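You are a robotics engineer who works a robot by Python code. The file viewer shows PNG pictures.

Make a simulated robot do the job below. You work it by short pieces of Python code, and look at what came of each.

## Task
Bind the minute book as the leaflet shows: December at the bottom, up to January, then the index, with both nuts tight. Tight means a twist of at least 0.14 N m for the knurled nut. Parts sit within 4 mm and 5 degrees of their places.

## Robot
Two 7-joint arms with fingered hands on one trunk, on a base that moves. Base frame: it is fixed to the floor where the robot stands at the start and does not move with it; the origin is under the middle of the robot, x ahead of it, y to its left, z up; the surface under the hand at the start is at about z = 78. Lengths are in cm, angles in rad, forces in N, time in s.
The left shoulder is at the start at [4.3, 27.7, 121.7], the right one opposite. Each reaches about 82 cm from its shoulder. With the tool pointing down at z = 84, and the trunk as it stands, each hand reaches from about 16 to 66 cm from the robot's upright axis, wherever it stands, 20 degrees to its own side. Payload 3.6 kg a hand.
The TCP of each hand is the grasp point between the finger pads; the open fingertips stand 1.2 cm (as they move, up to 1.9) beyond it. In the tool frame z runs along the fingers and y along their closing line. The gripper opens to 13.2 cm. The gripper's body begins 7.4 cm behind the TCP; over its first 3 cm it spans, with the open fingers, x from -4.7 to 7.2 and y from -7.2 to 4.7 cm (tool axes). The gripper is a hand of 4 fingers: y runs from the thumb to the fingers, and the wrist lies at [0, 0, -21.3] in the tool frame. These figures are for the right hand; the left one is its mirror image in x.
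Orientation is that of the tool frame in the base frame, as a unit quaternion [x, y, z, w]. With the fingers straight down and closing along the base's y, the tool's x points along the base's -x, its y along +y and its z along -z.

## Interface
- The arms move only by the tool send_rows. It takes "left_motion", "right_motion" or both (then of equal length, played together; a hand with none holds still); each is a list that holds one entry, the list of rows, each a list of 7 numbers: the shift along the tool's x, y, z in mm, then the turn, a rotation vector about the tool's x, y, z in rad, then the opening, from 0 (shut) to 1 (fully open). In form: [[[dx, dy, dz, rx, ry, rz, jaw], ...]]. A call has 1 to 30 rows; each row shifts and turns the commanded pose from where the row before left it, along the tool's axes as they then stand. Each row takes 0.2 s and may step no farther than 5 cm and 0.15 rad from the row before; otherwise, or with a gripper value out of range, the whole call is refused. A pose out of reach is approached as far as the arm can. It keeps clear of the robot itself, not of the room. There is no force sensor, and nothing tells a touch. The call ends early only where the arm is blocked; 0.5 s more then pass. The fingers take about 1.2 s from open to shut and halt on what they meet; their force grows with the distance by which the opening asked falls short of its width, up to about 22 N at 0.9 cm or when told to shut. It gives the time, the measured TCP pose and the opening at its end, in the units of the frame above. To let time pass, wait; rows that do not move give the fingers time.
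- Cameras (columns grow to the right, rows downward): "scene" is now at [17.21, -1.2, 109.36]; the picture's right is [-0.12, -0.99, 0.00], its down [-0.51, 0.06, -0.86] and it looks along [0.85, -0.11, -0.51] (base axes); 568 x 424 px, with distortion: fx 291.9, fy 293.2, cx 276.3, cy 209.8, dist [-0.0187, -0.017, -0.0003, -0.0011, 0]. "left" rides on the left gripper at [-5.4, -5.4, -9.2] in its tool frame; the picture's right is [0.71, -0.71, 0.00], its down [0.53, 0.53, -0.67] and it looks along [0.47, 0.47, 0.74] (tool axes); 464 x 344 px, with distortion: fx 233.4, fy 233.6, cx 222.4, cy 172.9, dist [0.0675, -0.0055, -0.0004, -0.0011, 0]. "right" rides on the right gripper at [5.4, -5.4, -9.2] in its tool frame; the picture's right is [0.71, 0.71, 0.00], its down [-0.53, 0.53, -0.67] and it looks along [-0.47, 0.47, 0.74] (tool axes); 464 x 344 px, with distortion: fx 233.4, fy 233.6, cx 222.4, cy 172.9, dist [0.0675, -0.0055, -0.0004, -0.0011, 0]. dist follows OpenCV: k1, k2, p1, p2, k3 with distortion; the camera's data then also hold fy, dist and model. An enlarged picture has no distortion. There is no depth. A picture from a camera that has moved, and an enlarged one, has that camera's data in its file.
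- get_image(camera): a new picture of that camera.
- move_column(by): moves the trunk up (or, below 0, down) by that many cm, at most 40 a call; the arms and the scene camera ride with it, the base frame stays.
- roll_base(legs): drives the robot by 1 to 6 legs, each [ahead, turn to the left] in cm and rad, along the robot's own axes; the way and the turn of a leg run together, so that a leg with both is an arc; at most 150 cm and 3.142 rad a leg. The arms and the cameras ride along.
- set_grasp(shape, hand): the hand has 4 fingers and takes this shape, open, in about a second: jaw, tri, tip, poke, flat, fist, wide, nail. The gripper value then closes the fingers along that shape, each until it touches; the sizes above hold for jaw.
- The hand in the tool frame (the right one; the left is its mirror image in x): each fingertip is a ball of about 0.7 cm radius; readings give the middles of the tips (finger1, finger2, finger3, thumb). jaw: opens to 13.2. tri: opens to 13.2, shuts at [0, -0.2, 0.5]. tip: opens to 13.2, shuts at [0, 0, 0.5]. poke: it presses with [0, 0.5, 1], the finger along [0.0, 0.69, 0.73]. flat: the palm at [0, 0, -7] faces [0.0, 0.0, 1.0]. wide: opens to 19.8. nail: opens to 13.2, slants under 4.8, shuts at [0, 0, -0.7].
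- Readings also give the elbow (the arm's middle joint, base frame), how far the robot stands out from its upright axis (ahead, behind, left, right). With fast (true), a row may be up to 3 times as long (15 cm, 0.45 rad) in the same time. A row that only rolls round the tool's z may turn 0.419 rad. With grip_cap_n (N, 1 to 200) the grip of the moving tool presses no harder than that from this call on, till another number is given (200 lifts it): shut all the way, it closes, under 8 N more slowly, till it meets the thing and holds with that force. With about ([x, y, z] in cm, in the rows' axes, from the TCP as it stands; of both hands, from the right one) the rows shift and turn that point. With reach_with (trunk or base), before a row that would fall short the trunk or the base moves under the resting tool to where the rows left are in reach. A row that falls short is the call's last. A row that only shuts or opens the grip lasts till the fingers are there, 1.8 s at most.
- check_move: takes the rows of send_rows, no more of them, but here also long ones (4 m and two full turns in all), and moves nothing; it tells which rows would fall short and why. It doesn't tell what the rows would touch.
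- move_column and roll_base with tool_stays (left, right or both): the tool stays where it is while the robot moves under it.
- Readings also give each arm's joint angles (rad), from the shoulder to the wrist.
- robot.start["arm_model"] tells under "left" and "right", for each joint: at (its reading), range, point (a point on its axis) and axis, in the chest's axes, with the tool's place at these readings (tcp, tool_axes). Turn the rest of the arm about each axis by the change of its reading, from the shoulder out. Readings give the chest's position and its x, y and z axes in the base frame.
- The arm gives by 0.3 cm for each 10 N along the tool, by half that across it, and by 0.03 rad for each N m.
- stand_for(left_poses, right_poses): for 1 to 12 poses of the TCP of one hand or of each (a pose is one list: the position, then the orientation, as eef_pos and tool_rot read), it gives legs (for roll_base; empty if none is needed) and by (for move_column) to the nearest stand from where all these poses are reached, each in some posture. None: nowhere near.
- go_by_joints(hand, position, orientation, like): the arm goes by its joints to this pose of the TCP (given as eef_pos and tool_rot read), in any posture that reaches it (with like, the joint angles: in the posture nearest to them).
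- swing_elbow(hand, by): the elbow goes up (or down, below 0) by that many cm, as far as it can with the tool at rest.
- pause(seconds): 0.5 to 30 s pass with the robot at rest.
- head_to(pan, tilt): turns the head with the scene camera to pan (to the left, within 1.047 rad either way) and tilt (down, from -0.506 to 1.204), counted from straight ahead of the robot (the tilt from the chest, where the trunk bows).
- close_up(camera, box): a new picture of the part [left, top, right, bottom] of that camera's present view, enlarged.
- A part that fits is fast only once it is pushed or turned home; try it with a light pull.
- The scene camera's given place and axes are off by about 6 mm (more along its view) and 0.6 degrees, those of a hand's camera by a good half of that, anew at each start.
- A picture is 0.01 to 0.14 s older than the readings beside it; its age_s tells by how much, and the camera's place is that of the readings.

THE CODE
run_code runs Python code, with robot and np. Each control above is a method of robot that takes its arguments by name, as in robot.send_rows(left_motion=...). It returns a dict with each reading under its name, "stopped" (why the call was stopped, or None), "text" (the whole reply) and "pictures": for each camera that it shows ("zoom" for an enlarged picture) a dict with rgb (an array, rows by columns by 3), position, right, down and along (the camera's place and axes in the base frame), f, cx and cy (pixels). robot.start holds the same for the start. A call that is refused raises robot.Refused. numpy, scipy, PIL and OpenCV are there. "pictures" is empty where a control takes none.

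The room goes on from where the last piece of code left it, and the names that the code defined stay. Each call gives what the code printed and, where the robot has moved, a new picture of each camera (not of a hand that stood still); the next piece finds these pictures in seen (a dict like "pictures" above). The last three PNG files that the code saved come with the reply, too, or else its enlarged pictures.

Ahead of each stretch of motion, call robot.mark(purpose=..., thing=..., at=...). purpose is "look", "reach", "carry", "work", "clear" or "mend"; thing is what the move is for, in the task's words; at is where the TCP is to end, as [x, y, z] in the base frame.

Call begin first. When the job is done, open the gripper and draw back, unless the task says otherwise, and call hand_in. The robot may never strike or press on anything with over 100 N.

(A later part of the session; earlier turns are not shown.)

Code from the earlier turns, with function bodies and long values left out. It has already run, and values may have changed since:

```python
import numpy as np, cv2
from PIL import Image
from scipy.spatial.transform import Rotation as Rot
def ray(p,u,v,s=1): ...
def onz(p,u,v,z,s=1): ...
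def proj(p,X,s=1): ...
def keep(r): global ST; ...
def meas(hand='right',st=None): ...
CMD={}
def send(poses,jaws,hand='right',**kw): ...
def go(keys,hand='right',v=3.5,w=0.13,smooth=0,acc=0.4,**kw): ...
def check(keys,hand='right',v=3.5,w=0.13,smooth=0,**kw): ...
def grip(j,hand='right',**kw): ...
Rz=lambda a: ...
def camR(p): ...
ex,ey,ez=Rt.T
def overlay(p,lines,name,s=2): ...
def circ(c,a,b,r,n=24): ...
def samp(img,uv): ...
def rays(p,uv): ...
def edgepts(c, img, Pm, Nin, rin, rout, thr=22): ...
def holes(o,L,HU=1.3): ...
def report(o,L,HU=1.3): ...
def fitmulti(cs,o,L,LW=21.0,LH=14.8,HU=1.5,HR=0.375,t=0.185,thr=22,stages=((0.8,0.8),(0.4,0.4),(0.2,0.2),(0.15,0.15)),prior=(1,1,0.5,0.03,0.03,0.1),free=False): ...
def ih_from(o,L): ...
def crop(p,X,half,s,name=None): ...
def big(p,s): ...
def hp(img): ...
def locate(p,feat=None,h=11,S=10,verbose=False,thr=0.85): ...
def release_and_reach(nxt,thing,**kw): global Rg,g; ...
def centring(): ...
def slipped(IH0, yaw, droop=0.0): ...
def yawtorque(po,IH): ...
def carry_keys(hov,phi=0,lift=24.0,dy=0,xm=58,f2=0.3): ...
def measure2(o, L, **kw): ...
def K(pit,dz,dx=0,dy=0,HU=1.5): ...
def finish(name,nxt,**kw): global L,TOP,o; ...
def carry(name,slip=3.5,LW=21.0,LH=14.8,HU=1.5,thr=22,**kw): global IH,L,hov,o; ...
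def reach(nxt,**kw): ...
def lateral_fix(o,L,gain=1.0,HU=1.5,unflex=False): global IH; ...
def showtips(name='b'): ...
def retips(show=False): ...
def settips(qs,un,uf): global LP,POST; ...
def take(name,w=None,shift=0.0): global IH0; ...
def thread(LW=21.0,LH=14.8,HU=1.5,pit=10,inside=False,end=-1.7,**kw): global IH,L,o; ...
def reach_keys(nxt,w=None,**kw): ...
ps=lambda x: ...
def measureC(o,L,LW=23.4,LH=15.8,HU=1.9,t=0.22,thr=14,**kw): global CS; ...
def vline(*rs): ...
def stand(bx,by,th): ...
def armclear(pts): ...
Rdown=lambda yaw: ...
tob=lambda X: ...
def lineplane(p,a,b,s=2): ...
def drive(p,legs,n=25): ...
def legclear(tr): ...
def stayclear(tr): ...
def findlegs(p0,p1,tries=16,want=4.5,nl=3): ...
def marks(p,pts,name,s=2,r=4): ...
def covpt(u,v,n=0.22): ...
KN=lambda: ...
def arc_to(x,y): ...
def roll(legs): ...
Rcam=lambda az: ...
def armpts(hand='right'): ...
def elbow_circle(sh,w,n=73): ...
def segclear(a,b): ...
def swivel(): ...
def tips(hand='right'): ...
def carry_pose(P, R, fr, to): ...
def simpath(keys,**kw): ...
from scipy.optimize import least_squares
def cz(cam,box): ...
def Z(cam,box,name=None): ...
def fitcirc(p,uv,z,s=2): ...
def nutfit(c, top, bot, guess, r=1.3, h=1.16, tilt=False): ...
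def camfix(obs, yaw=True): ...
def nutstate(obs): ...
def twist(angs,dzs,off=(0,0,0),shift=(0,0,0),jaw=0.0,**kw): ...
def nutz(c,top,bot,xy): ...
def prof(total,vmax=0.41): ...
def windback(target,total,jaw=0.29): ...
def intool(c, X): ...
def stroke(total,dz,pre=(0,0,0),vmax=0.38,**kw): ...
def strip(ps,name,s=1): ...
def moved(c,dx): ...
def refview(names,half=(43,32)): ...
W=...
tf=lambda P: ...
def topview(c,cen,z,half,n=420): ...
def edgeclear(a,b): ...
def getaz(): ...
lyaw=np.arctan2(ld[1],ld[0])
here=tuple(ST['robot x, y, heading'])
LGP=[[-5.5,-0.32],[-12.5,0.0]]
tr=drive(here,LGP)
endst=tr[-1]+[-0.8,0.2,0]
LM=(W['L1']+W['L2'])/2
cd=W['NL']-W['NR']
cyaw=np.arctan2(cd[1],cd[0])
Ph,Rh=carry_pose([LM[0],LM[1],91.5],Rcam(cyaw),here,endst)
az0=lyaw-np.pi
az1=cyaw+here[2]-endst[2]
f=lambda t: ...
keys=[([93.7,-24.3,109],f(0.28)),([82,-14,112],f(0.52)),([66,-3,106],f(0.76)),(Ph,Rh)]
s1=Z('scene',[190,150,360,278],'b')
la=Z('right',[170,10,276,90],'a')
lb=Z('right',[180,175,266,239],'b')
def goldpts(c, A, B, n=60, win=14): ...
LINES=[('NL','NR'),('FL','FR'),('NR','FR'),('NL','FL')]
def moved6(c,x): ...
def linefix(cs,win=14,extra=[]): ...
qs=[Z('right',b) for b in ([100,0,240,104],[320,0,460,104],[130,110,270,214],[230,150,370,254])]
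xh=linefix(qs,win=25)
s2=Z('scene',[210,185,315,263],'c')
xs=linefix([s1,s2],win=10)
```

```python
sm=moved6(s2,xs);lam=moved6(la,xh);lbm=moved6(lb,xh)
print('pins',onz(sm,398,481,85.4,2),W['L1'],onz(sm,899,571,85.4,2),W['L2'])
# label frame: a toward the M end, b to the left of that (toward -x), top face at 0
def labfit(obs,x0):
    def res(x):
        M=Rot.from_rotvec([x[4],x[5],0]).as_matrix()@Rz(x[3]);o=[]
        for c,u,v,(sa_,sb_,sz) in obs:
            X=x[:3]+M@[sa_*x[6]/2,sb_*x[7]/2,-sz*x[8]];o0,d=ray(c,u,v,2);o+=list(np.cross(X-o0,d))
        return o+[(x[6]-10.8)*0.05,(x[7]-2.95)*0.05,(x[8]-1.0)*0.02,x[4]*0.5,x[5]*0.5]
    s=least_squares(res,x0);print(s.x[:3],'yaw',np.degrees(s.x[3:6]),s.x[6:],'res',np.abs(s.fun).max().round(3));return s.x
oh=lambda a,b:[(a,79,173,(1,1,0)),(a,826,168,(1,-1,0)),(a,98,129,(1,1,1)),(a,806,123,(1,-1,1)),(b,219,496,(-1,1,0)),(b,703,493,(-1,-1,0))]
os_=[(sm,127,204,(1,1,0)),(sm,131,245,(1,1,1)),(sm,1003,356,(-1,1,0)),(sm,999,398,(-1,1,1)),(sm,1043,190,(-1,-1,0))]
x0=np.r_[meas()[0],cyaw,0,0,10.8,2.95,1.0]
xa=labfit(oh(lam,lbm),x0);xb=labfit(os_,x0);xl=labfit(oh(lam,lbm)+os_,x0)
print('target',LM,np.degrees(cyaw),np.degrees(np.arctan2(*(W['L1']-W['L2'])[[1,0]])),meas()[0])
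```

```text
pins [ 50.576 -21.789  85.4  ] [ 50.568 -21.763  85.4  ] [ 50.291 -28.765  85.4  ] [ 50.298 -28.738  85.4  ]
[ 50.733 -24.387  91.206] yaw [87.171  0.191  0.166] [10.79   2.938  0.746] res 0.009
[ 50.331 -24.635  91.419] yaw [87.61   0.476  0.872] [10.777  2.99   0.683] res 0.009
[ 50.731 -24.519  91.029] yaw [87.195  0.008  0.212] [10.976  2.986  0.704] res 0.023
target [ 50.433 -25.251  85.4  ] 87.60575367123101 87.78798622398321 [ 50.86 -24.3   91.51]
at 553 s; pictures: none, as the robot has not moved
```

```python
LM=np.array([50.435,-25.262,85.4]);tyaw=np.radians(87.7)
# label pose in the hand camera's frame (fixed while held)
def labfit2(obs,x0):
    def res(x):
        M=Rot.from_rotvec([x[4],x[5],0]).as_matrix()@Rz(x[3]);o=[]
        for c,u,v,(sa_,sb_,sz) in obs:
            X=x[:3]+M@[sa_*x[6]/2,sb_*x[7]/2,-sz*x[8]];o0,d=ray(c,u,v,2);o+=list(np.cross(X-o0,d))
        return o+[(x[6]-10.98)*2,(x[7]-2.99)*0.5,(x[8]-0.73)*0.3,x[4]*0.5,x[5]*0.5]
    s=least_squares(res,x0);print(s.x[:3],'yaw',np.degrees(s.x[3:6]),s.x[6:],'res',np.abs(s.fun).max().round(3));return s.x
xa=labfit2(oh(lam,lbm),x0)
LCAM=camR(lam).T@(xa[:3]-np.array(lam['position']));LROT=camR(lam).T@Rot.from_rotvec([xa[4],xa[5],0]).as_matrix()@Rz(xa[3])
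p,R=meas();Rl=Rcam(getaz()+tyaw-xa[3])
T=p+np.r_[LM[:2]-xl[:2],-4.6]
go([(T+[0,0,1.2],Rl),(T,Rl)],v=1.4,smooth=0.6)
def labnow():
    qs=[Z('right',b) for b in ([60,0,200,104],[324,0,464,104],[130,130,270,234],[230,170,370,274],[324,60,464,164])]
    xh=linefix(qs,win=30);c=moved6(qs[0],xh);cen=np.array(c['position'])+camR(c)@LCAM;M=camR(c)@LROT
    print('label',cen,'to go',LM[:2]-cen[:2],'bottom',round(cen[2]-0.76,2),'yaw err',np.degrees(tyaw-np.arctan2(M[1,0],M[0,0])).round(2),'tilt',np.degrees(M[:2,2]));return cen,M,xh
cen,M,xh=labnow()
s1=Z('scene',[190,170,360,298]);s2=Z('scene',[215,195,320,273],'a');xs=linefix([s1,s2],win=10);sm=moved6(s2,xs)
def labox(cen,M): 
    c=np.array([[1,1],[1,-1],[-1,-1],[-1,1],[1,1]])*[5.49,1.495];return [(cen+np.c_[c,np.full(5,-h)]@M.T,col) for h,col in [(0,(0,255,0)),(0.73,(255,255,0))]]
overlay(sm,labox(cen,M),'b');la=Z('right',[170,10,276,90],'c')
```

```text
[ 50.727 -24.513  91.043] yaw [87.171  0.183  0.167] [10.98   2.988  0.741] res 0.01
t 554.4 rows 5 pos [ 50.6  -25.27  86.85] err [ 0.036 -0.227 -0.06 ] rot err deg [-0.042  0.107 -0.019] w 4.41 stopped None
Counter({('NR', 'FR'): 91, ('FL', 'FR'): 56, ('NL', 'NR'): 48}) rms 0.0013 [ 0.061 -0.039 -0.063] [-0.32   0.21   0.048]
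label [ 50.418 -25.353  86.419] to go [0.017 0.091] bottom 85.66 yaw err 0.01 tilt [ 0.288 -0.2  ]
Counter({('NL', 'NR'): 226, ('NL', 'FL'): 175, ('NR', 'FR'): 120, ('FL', 'FR'): 46}) rms 0.0064 [ 0.122 -0.082  0.022] [0.046 0.124 0.062]
at 554 s; pictures: scene, right, a.png, b.png, c.png
```

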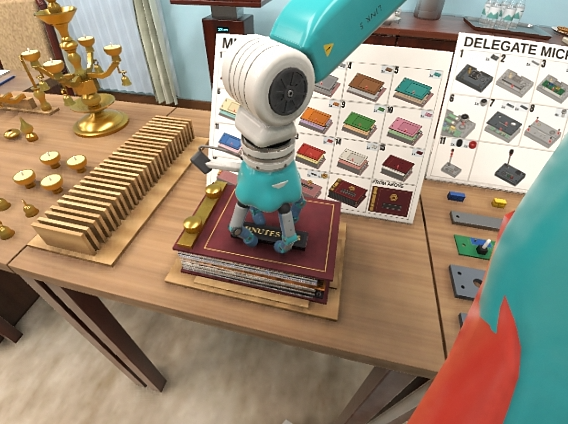

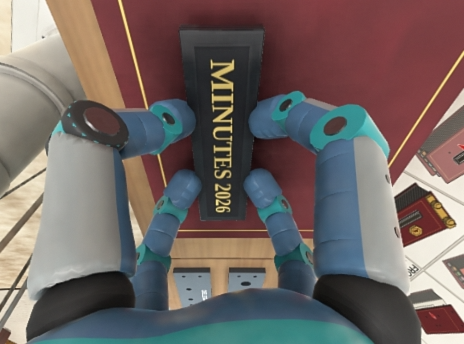

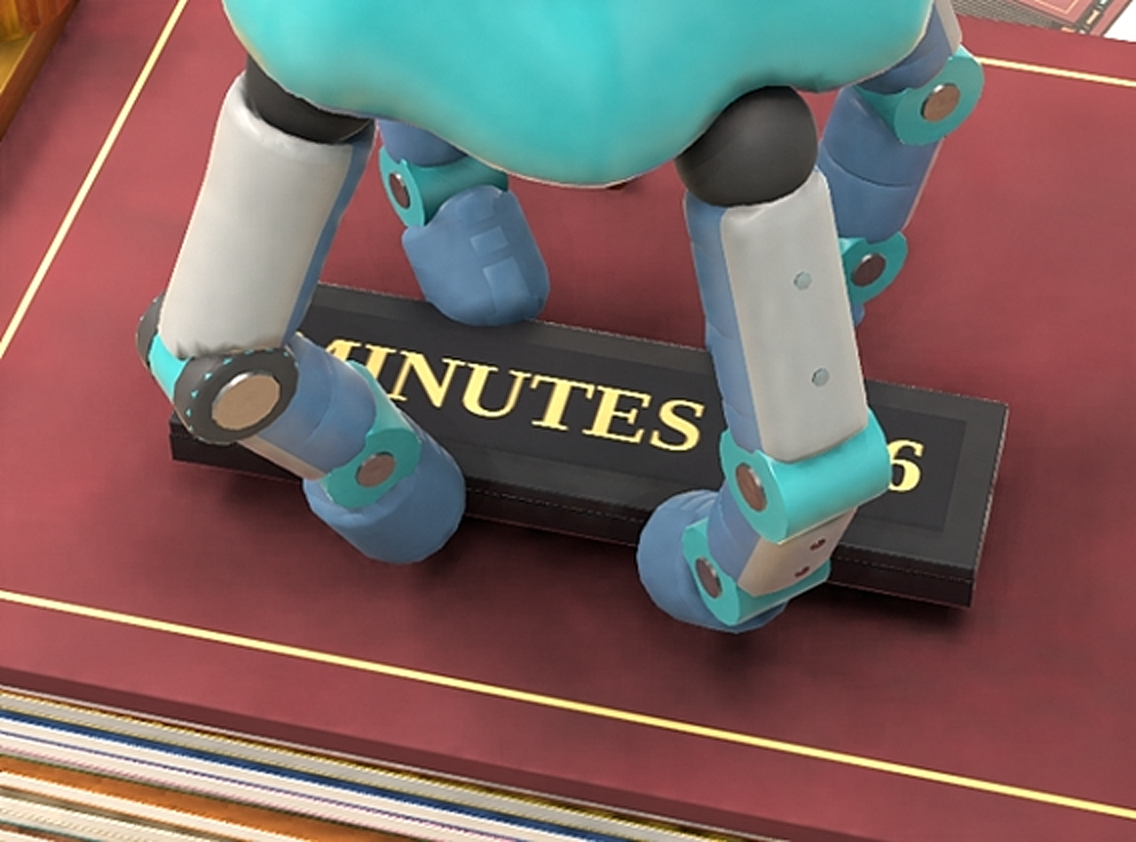

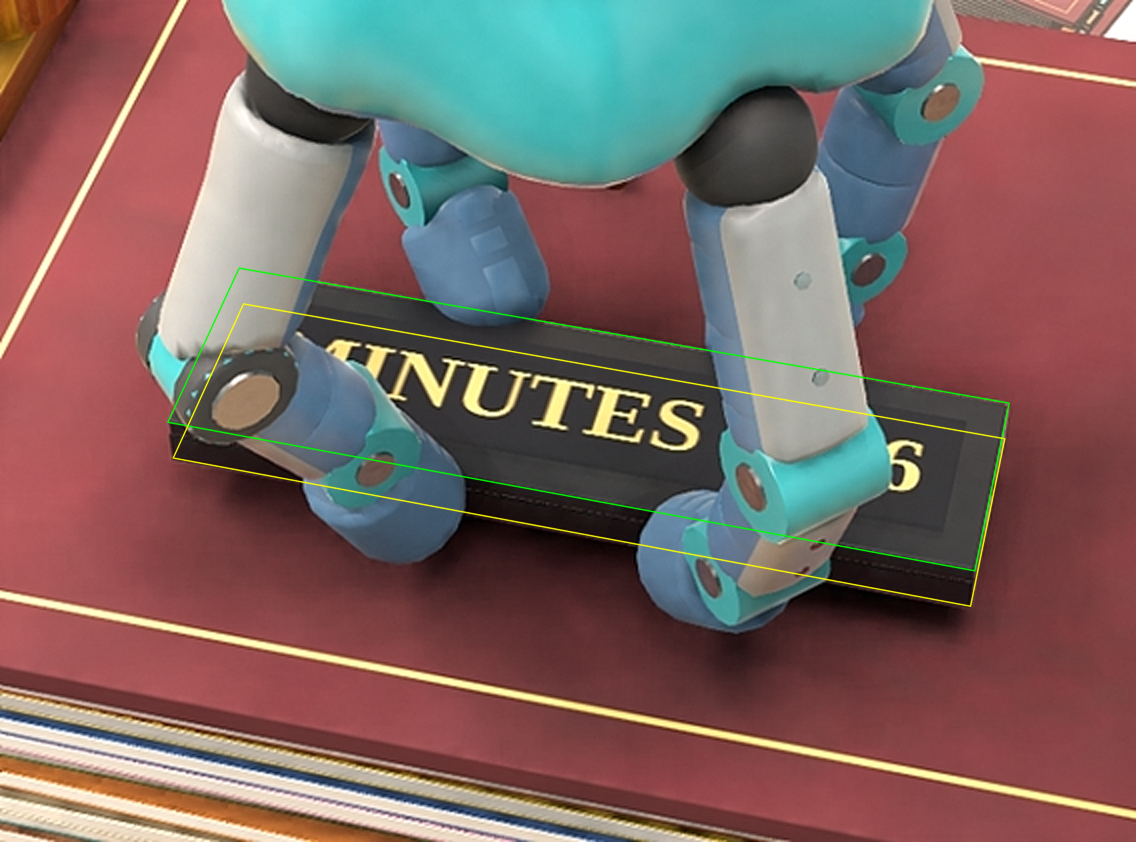

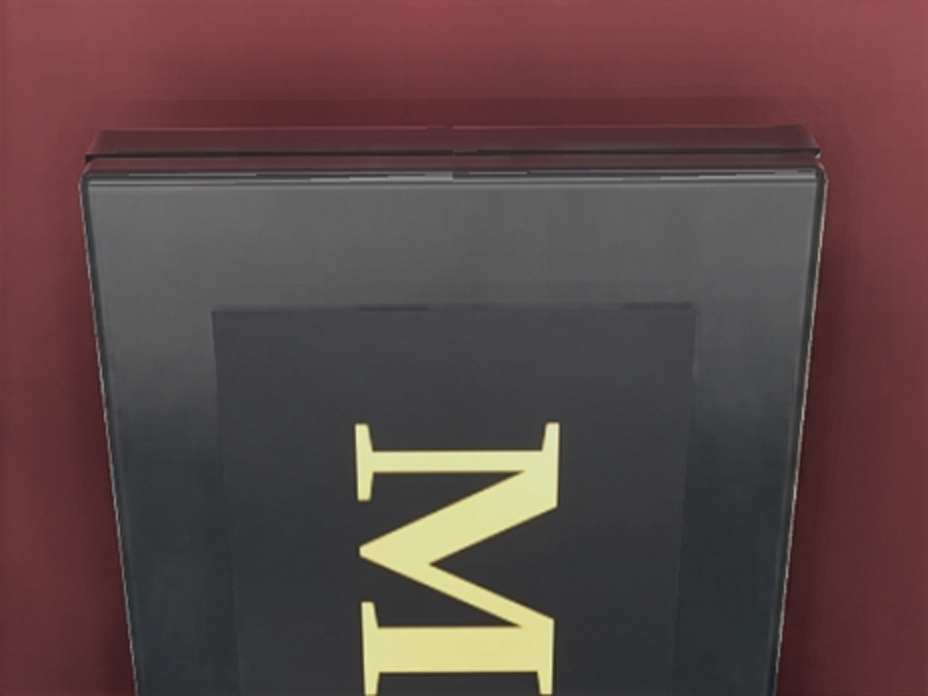

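```python
c=CMD['right'][0].copy();s=np.array([0.015,0.085,0])
send([(c+0.7*s-[0,0,0.05],Rl),(c+s-[0,0,0.17],Rl),(c+s-[0,0,0.32],Rl),(c+s-[0,0,0.46],Rl),(c+s-[0,0,0.58],Rl)],[0]*5)
cen,M,xh=labnow();print(ST['right_fingertips'])
s1=Z('scene',[190,170,360,298]);s2=Z('scene',[215,195,320,273]);xs=linefix([s1,s2],win=10);sm=moved6(s2,xs)
overlay(sm,labox(cen,M),'b');la=Z('right',[170,10,276,90],'c')
```

```text
t 555.9 rows 5 pos [ 50.53 -25.29  86.39] err [-0.049 -0.332  0.06 ] rot err deg [-0.107 -0.042 -0.019] w 4.4 stopped None
Counter({('FL', 'FR'): 42, ('NL', 'NR'): 32, ('NR', 'FR'): 31}) rms 0.002 [ 0.229 -0.029 -0.245] [-0.168  0.115  0.166]
label [ 50.454 -25.253  85.917] to go [-0.019 -0.009] bottom 85.16 yaw err -0.02 tilt [ 0.258 -0.204]
[[2.61, -0.03, 0.39], [-0.01, 2.62, 0.37], [-2.69, -0.05, 0.4], [-0.01, -2.7, 0.45]]
Counter({('NL', 'NR'): 226, ('NL', 'FL'): 185, ('NR', 'FR'): 120, ('FL', 'FR'): 54}) rms 0.0064 [ 0.178 -0.118  0.031] [0.04  0.14  0.117]
at 556 s; pictures: scene, right, b.png, c.png
```

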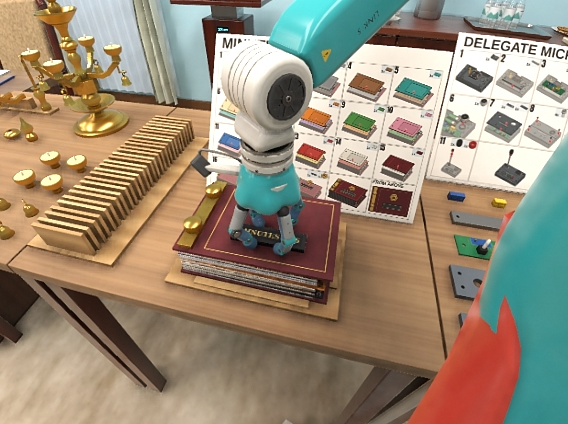

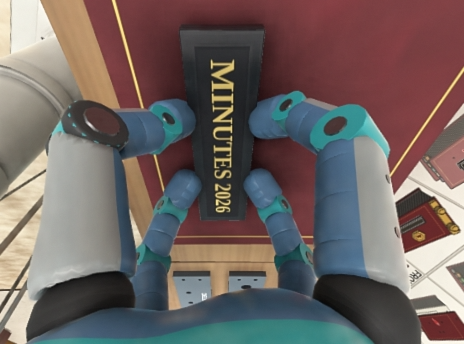

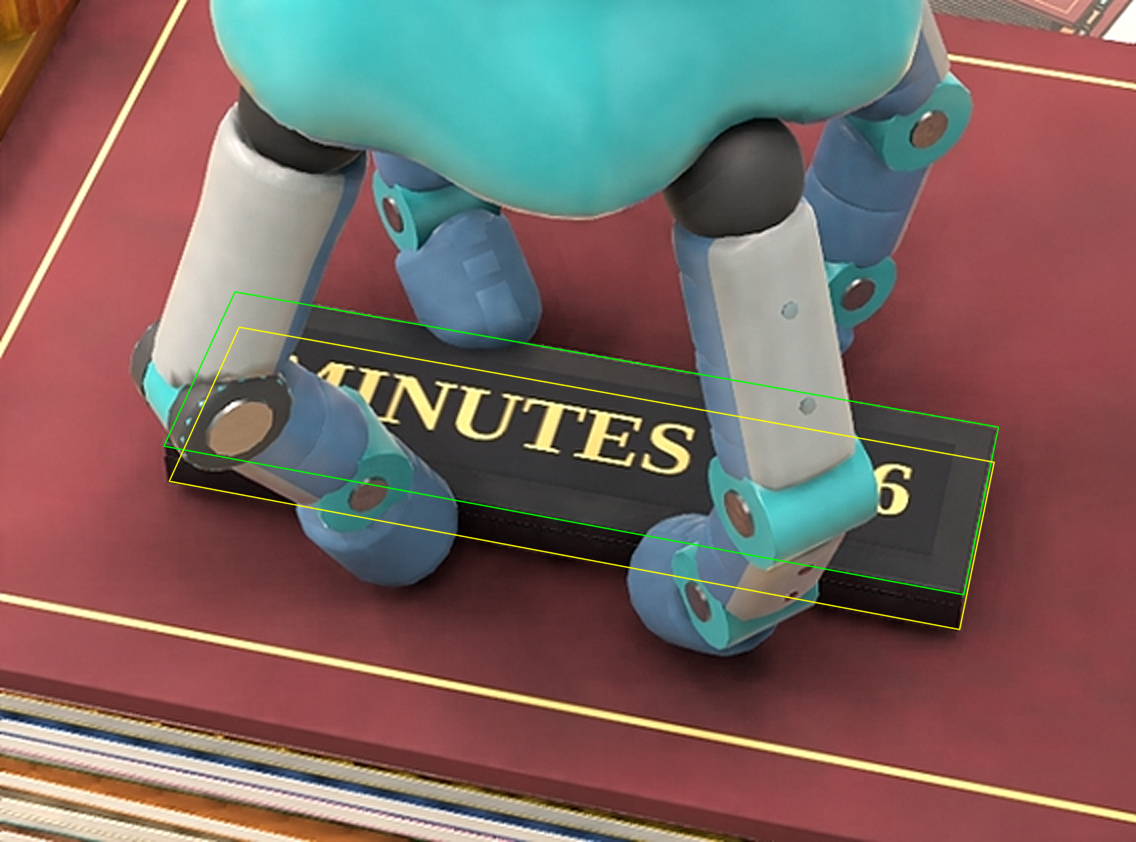

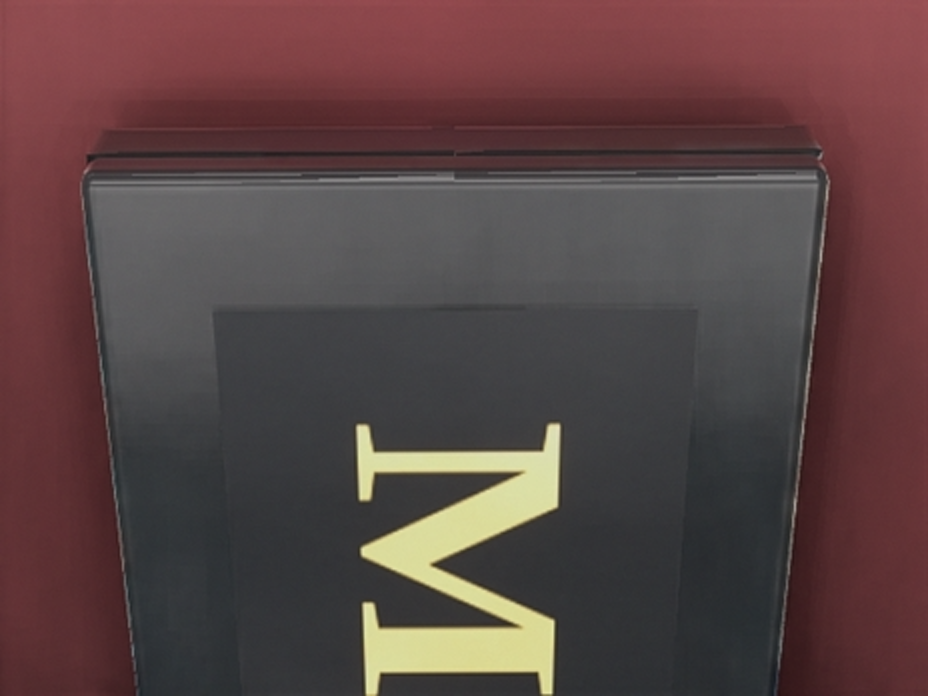

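```python
robot.mark(purpose='work',thing='label',at=[50.5,-25.25,86.1])
c=CMD['right'][0].copy()
send([(c-[0,0,z],Rl) for z in (0.1,0.22,0.34,0.45)],[0]*4)
cen,M,xh=labnow();print(ST['right_fingertips'])
s1=Z('scene',[190,170,360,298]);s2=Z('scene',[215,195,320,273]);xs=linefix([s1,s2],win=10);sm=moved6(s2,xs)
LSEAT=(np.r_[LM[:2],85.76],Rz(tyaw))
overlay(sm,labox(*LSEAT),'b');la=Z('right',[170,10,276,90],'c')
```

```text
t 557.1 rows 4 pos [ 50.57 -25.12  86.  ] err [-0.009 -0.162  0.12 ] rot err deg [-0.042  0.107 -0.019] w 4.11 stopped None
Counter({('NL', 'NR'): 47, ('FL', 'FR'): 33, ('NR', 'FR'): 27}) rms 0.0022 [ 0.198 -0.129 -0.171] [-0.308  0.112  0.07 ]
label [ 50.499 -25.246  85.554] to go [-0.064 -0.016] bottom 84.79 yaw err -0.07 tilt [ 0.333 -0.254]
[[2.17, -0.02, 0.3], [-0.02, 2.24, 0.33], [-2.21, 0.08, 0.29], [-0.02, -2.28, 0.24]]
Counter({('NL', 'NR'): 227, ('NL', 'FL'): 186, ('NR', 'FR'): 120, ('FL', 'FR'): 58}) rms 0.0064 [ 0.162 -0.155  0.058] [0.012 0.163 0.14 ]
at 557 s; pictures: scene, right, b.png, c.png
```

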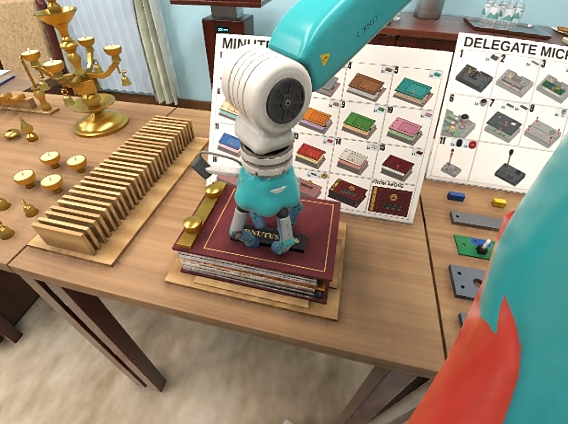

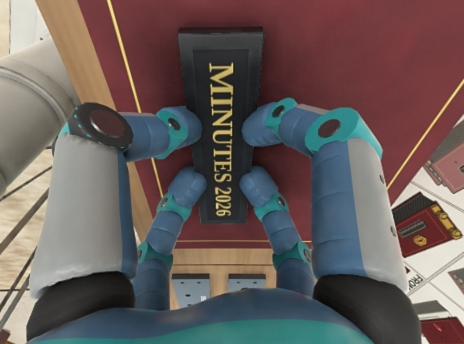

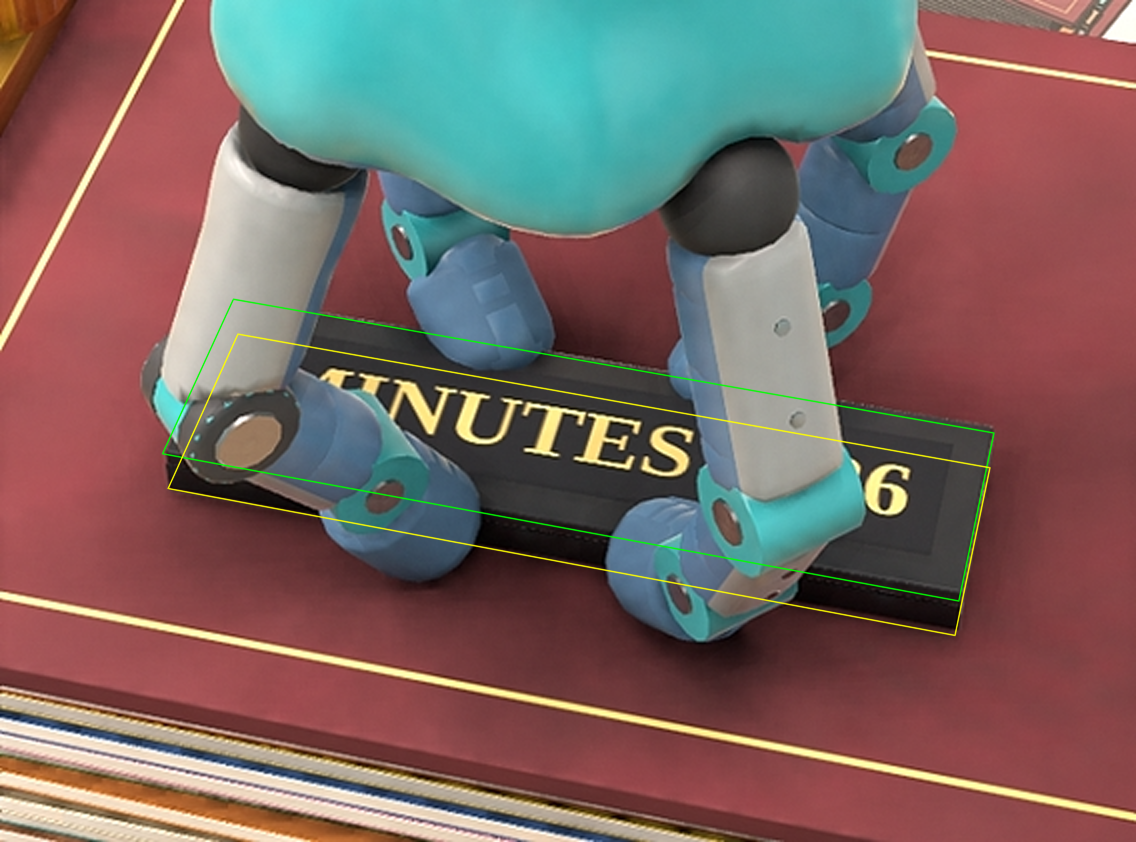

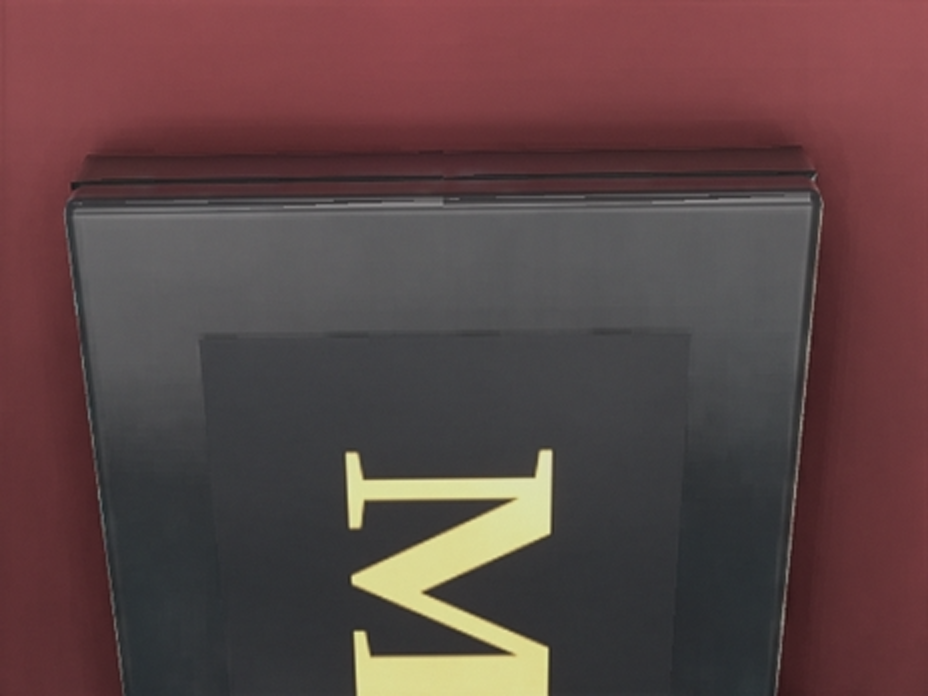

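```python
c=CMD['right'][0].copy();dl=np.array([np.cos(tyaw),np.sin(tyaw),0]);base=np.array([50.52,-25.1,0])
send([(c+[0,0,0.25],Rl),(c+[0,0,0.25],Rl)],[0.42,0.42])
A=base+3.5*dl;B=base-3.5*dl
go([(c+[0,0,2.2],Rl,0.42),(A+[0,0,88.2],Rl,0.0)],v=1.3,smooth=0.5)
grip(0.0)
print(ST['right_fingertips'])
go([(A+[0,0,86.2],Rl)],v=0.6)
print(ST['right_fingertips'],tips()[:,2])
s1=Z('scene',[190,170,360,298]);s2=Z('scene',[215,195,320,273]);xs=linefix([s1,s2],win=10);sm=moved6(s2,xs)
overlay(sm,labox(*LSEAT),'a');Image.fromarray(big(s2,2)).save('b.png')
```

```text
t 558.0 rows 2 pos [ 50.53 -25.19  86.1 ] err [-0.049 -0.232 -0.03 ] rot err deg [-0.042  0.107 -0.019] w 4.87 stopped None
t 559.8 rows 6 pos [ 50.55 -22.01  88.31] err [-0.11  -0.407  0.11 ] rot err deg [-0.107 -0.042 -0.019] w 0.97 stopped None
t 560.7 rows 1 pos [ 50.55 -22.03  88.3 ] err [-0.11  -0.427  0.1  ] rot err deg [-0.042  0.107 -0.019] w 0.01 stopped None
[[0.73, -0.05, 0.68], [-0.02, 0.46, 0.53], [-0.8, -0.04, 0.6], [0.05, -0.47, 0.55]]
t 561.9 rows 5 pos [ 50.51 -21.94  87.1 ] err [-0.15  -0.337  0.9  ] rot err deg [ 0.148 -0.065  0.088] w 0.01 stopped None
[[0.69, -0.01, 0.55], [-0.02, 0.46, 0.53], [-0.68, 0.02, 0.65], [0.05, -0.47, 0.55]] [86.552 86.569 86.448 86.551]
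Counter({('NL', 'NR'): 204, ('FL', 'FR'): 120, ('NR', 'FR'): 120, ('NL', 'FL'): 63}) rms 0.0071 [ 0.301 -0.065  0.169] [-0.154  0.28   0.274]
at 562 s; pictures: scene, right, a.png, b.png
```

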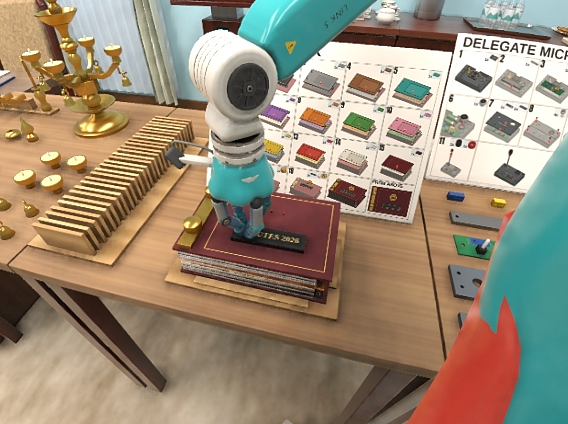

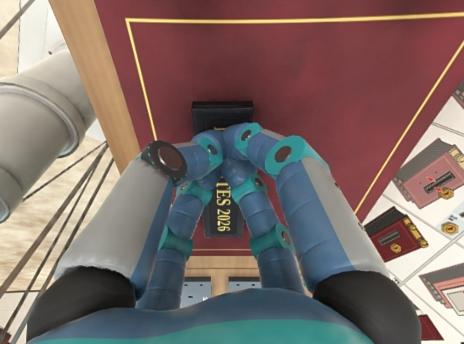

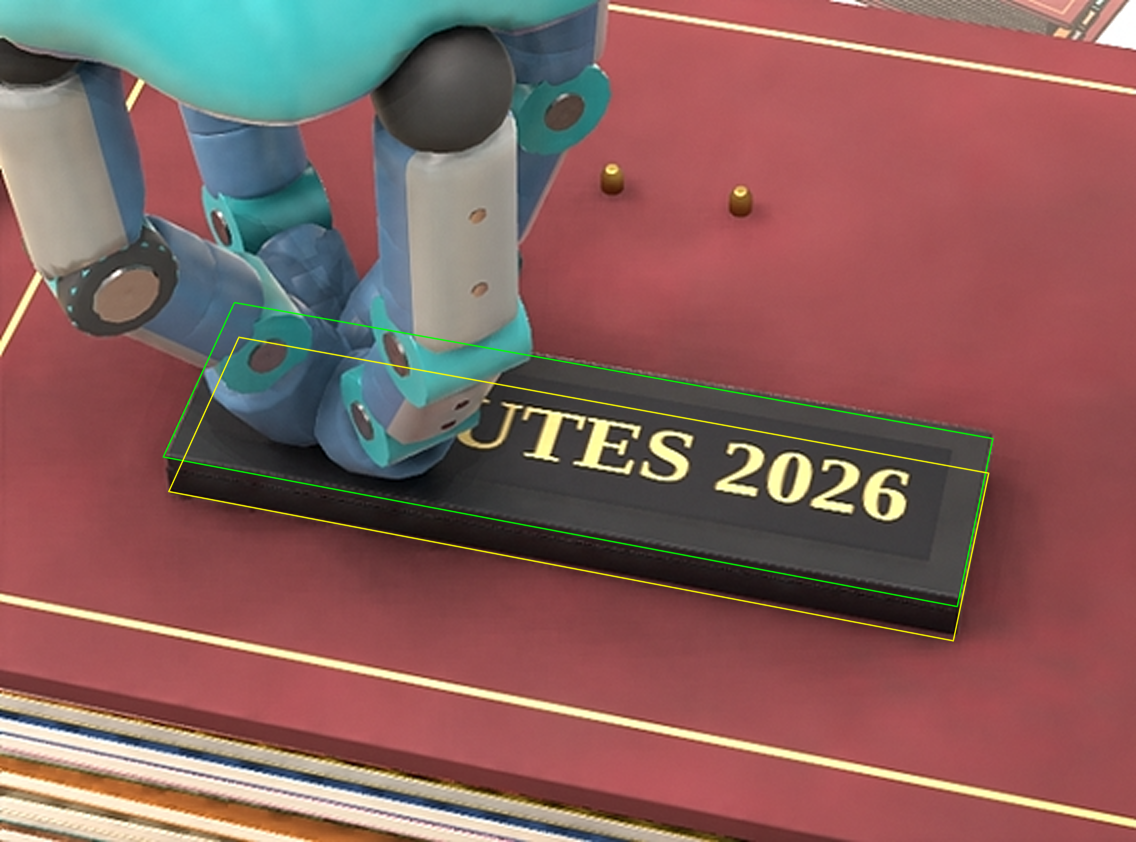

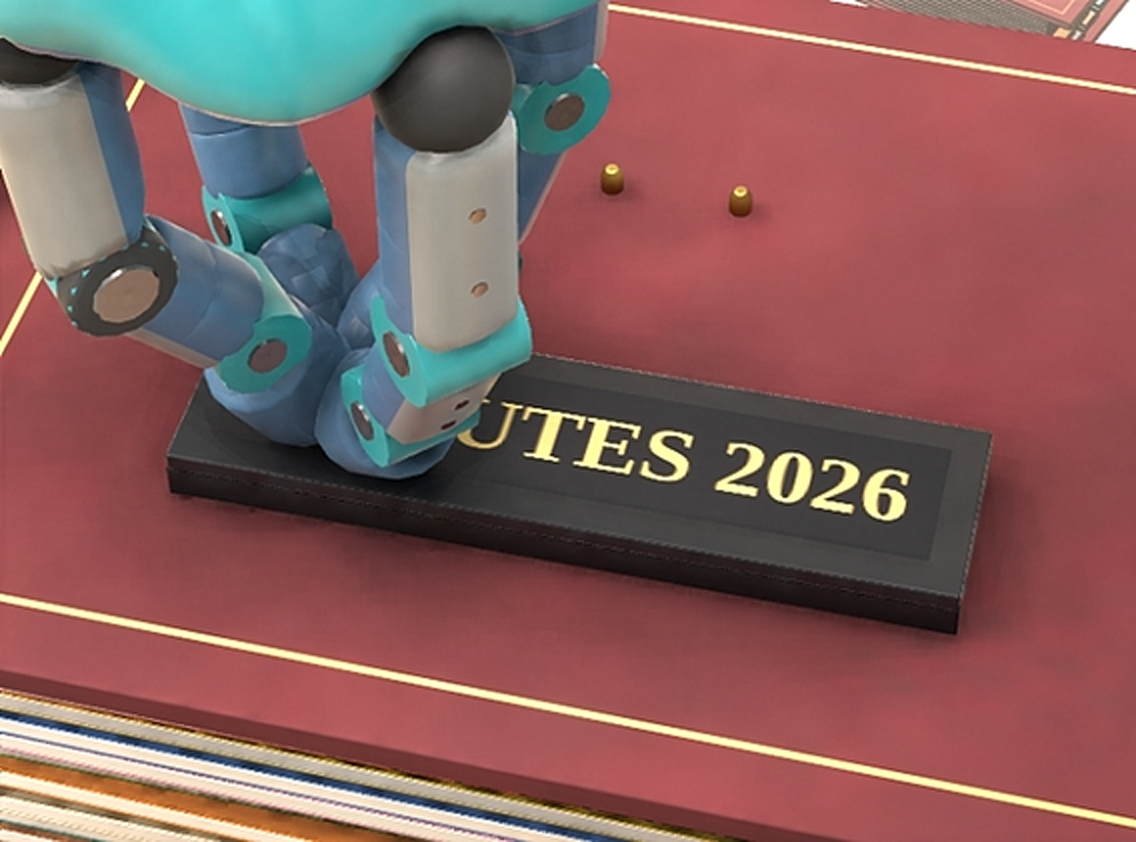

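```python
B=base-3.5*dl+[0.03,0.15,0]
go([(A+[0,0,88.0],Rl),(B+[0,0,88.0],Rl),(B+[0,0,87.5],Rl)],v=2.0,smooth=0.6)
go([(B+[0,0,86.15],Rl)],v=0.5)
print(tips()[:,2])
s1=Z('scene',[190,170,360,298]);s2=Z('scene',[215,195,320,273]);xs=linefix([s1,s2],win=10);sm=moved6(s2,xs)
overlay(sm,labox(*LSEAT),'a');Image.fromarray(big(s2,2)).save('b.png')
```

```text
t 563.7 rows 6 pos [ 50.21 -28.8   87.52] err [-0.2   -0.353  0.02 ] rot err deg [0.065 0.148 0.088] w 0.01 stopped None
t 565.0 rows 5 pos [ 50.21 -28.64  87.  ] err [-0.2   -0.193  0.85 ] rot err deg [ 0.338 -0.237  0.088] w 0.01 stopped None
[86.455 86.469 86.345 86.451]
Counter({('NL', 'NR'): 170, ('NL', 'FL'): 170, ('NR', 'FR'): 120, ('FL', 'FR'): 32}) rms 0.0065 [ 0.377 -0.082  0.256] [-0.266  0.372  0.383]
at 565 s; pictures: scene, right, a.png, b.png
```

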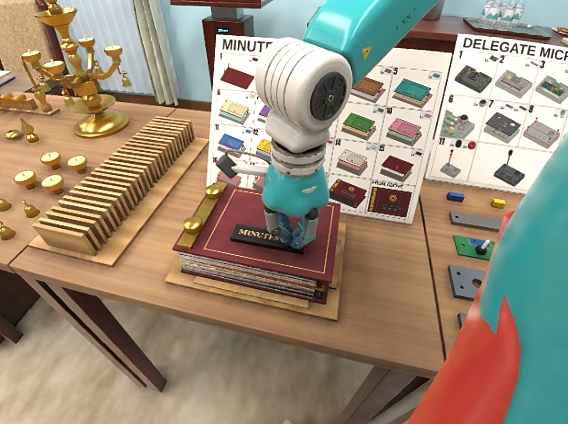

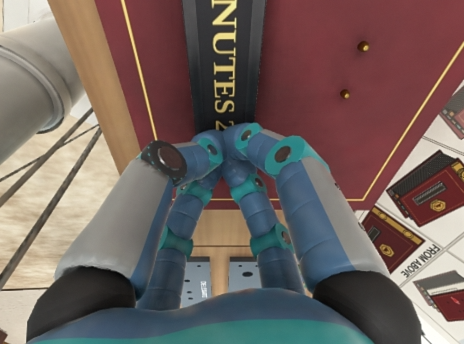

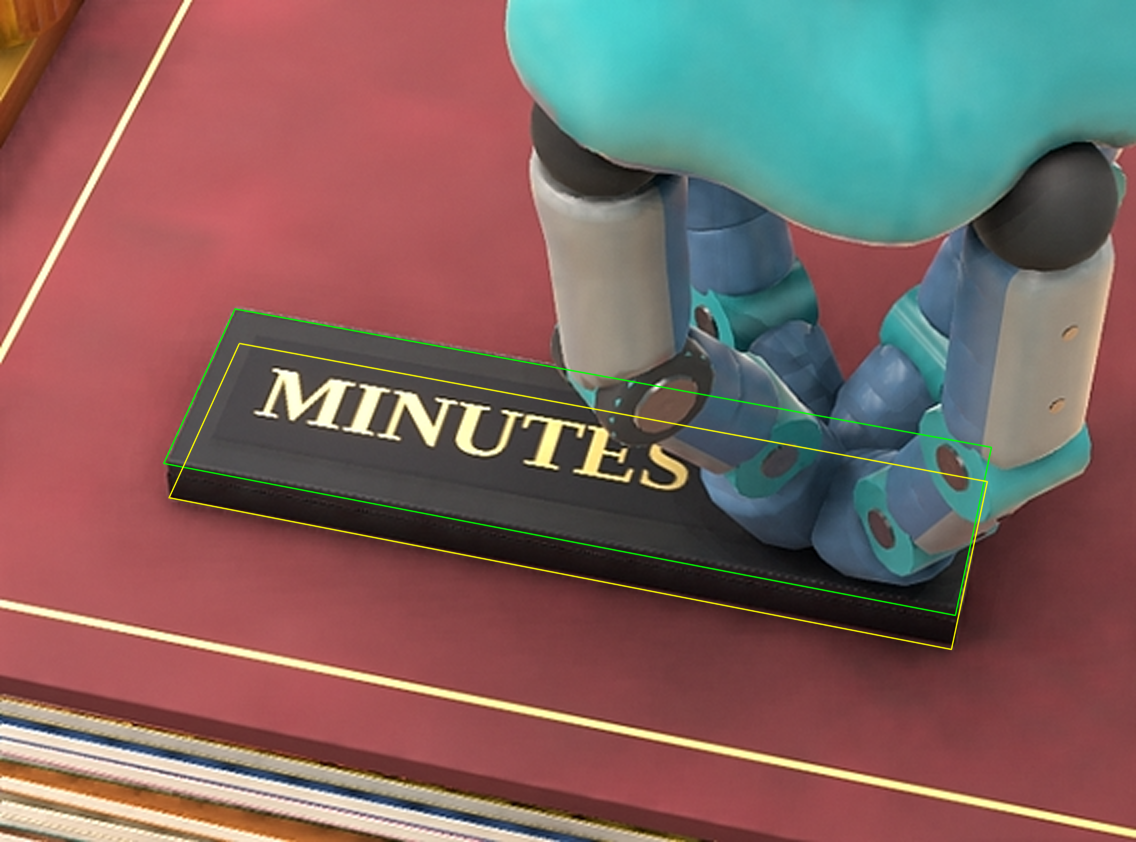

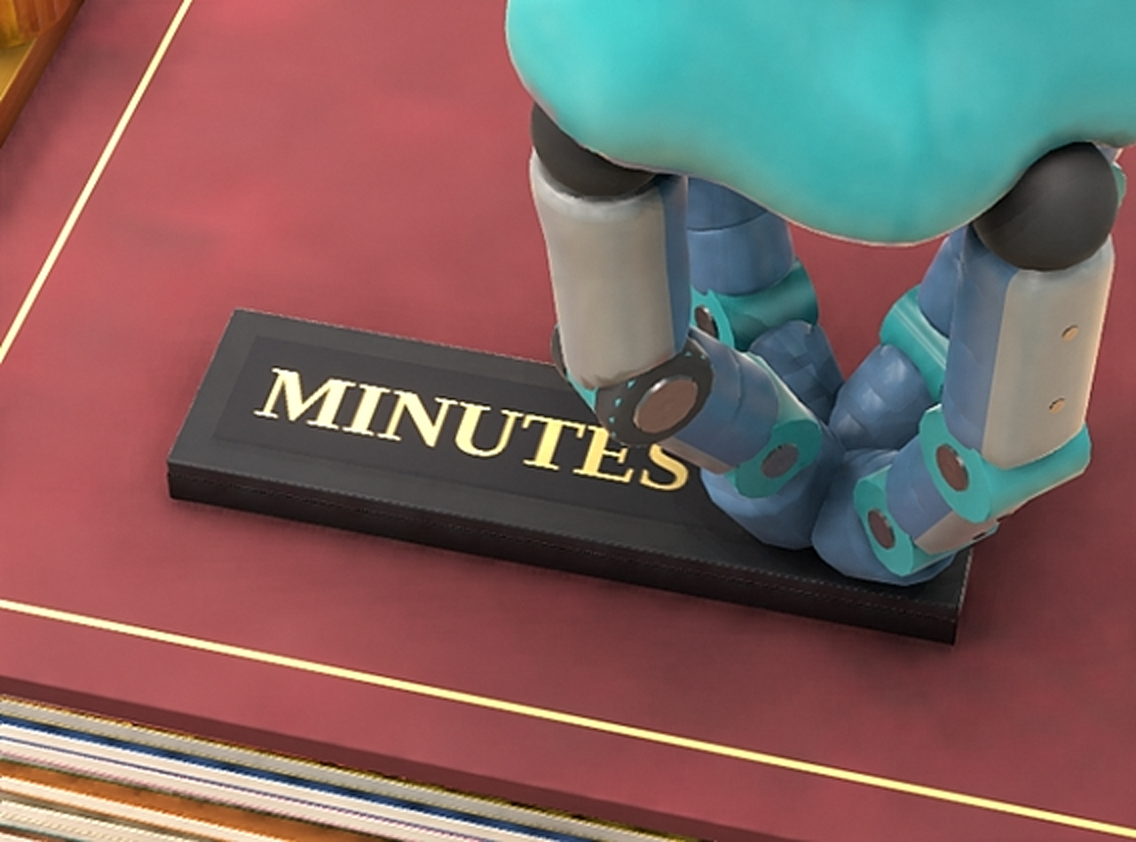

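```python
qs=[Z('right',b) for b in ([60,0,200,104],[324,0,464,104],[110,120,250,224],[300,130,440,234],[324,60,464,164])]
xh=linefix(qs,win=30)
lq=Z('right',[150,0,310,130],'a');lqm=moved6(lq,xh)
overlay(lqm,labox(*LSEAT)[:1],'b')
sl=Z('scene',[215,215,310,286]);overlay(moved6(sl,xs),[],'c',s=2)
```

```text
Counter({('FL', 'FR'): 98, ('NL', 'NR'): 40, ('NR', 'FR'): 21}) rms 0.0021 [ 0.062  0.075 -0.198] [-0.531  0.308  0.462]
at 565 s; pictures: a.png, b.png, c.png
```

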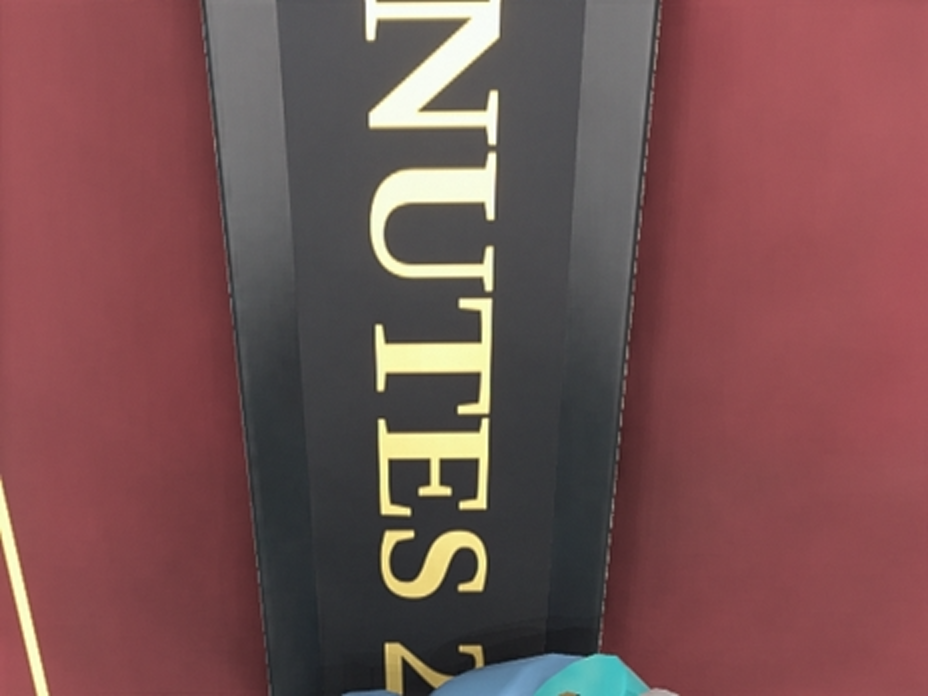

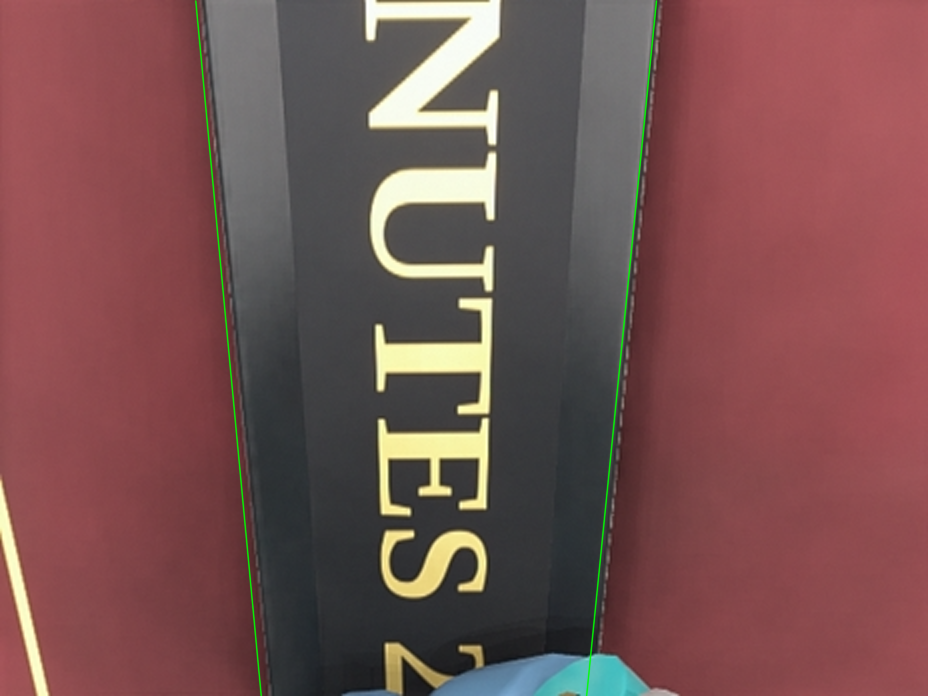

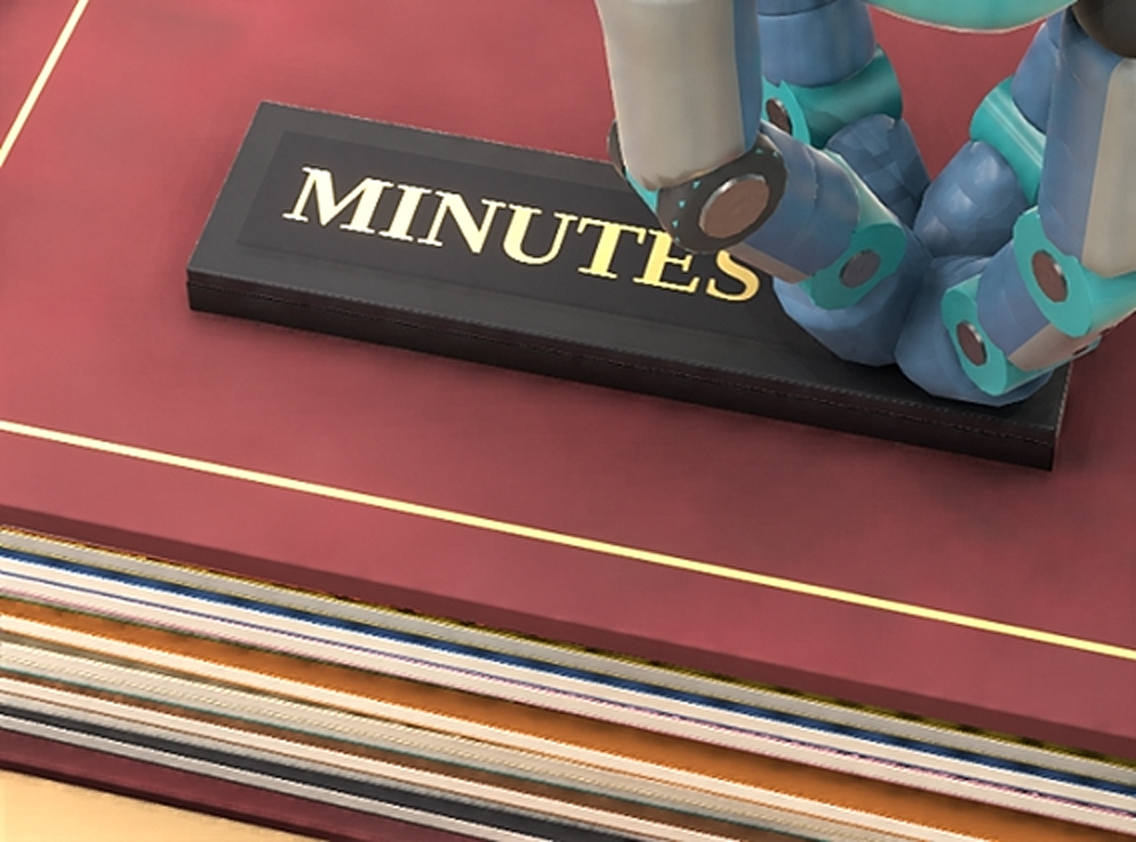

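```python
robot.mark(purpose='work',thing='label',at=[50.5,-25.2,86.9])
Cn=np.array([50.6,-25.02,0]);Rl=Rcam(getaz()+0.002)
go([(B+[0,0,88.0],Rl,0.0),(Cn+[0,0,88.1],Rl,0.44)],v=1.2,smooth=0.5)
grip(0.44)
go([(Cn+[0,0,86.42],Rl)],v=1.0)
print(ST['right_fingertips'])
grip(0.0,grip_cap_n=3);print(ST['right_fingertips'])
go([(Cn+[0,0,86.92],Rl)],v=0.25);print(ST['right_fingertips'])
s1=Z('scene',[190,170,360,298]);s2=Z('scene',[215,195,320,273]);xs=linefix([s1,s2],win=10);sm=moved6(s2,xs)
LSEAT=(np.array([50.49,-25.27,85.76]),Rz(tyaw+np.radians(0.5)))
overlay(sm,labox(*LSEAT),'a')
```

```text
t 566.7 rows 6 pos [ 50.54 -25.39  87.98] err [-0.06 -0.37 -0.12] rot err deg [ 0.107  0.042 -0.115] w 5.41 stopped None
t 567.0 rows 1 pos [ 50.55 -25.41  87.97] err [-0.05 -0.39 -0.13] rot err deg [ 0.107  0.042 -0.115] w 5.8 stopped None
t 568.4 rows 4 pos [ 50.44 -25.14  86.27] err [-0.16 -0.12 -0.15] rot err deg [-0.042  0.107 -0.115] w 5.8 stopped None
[[3.55, 0.0, 0.5], [-0.06, 3.55, 0.47], [-3.48, -0.07, 0.53], [0.04, -3.58, 0.44]]
t 569.9 rows 1 pos [ 50.53 -25.18  86.36] err [-0.07 -0.16 -0.06] rot err deg [ 0.107  0.042 -0.115] w 4.45 stopped None
[[2.81, 0.0, 0.54], [0.03, 2.9, 0.48], [-2.84, 0.04, 0.49], [0.02, -2.81, 0.47]]
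t 571.5 rows 4 pos [ 50.52 -25.19  86.83] err [-0.08 -0.17 -0.09] rot err deg [ 0.107  0.042 -0.222] w 4.14 stopped None
[[2.55, 0.04, 0.44], [-0.06, 2.59, 0.37], [-2.72, -0.04, 0.57], [0.01, -2.48, 0.55]]
Counter({('NL', 'NR'): 191, ('NL', 'FL'): 182, ('NR', 'FR'): 120, ('FL', 'FR'): 46}) rms 0.0059 [ 0.267 -0.269 -0.006] [0.076 0.097 0.292]
at 572 s; pictures: scene, right, a.png
```

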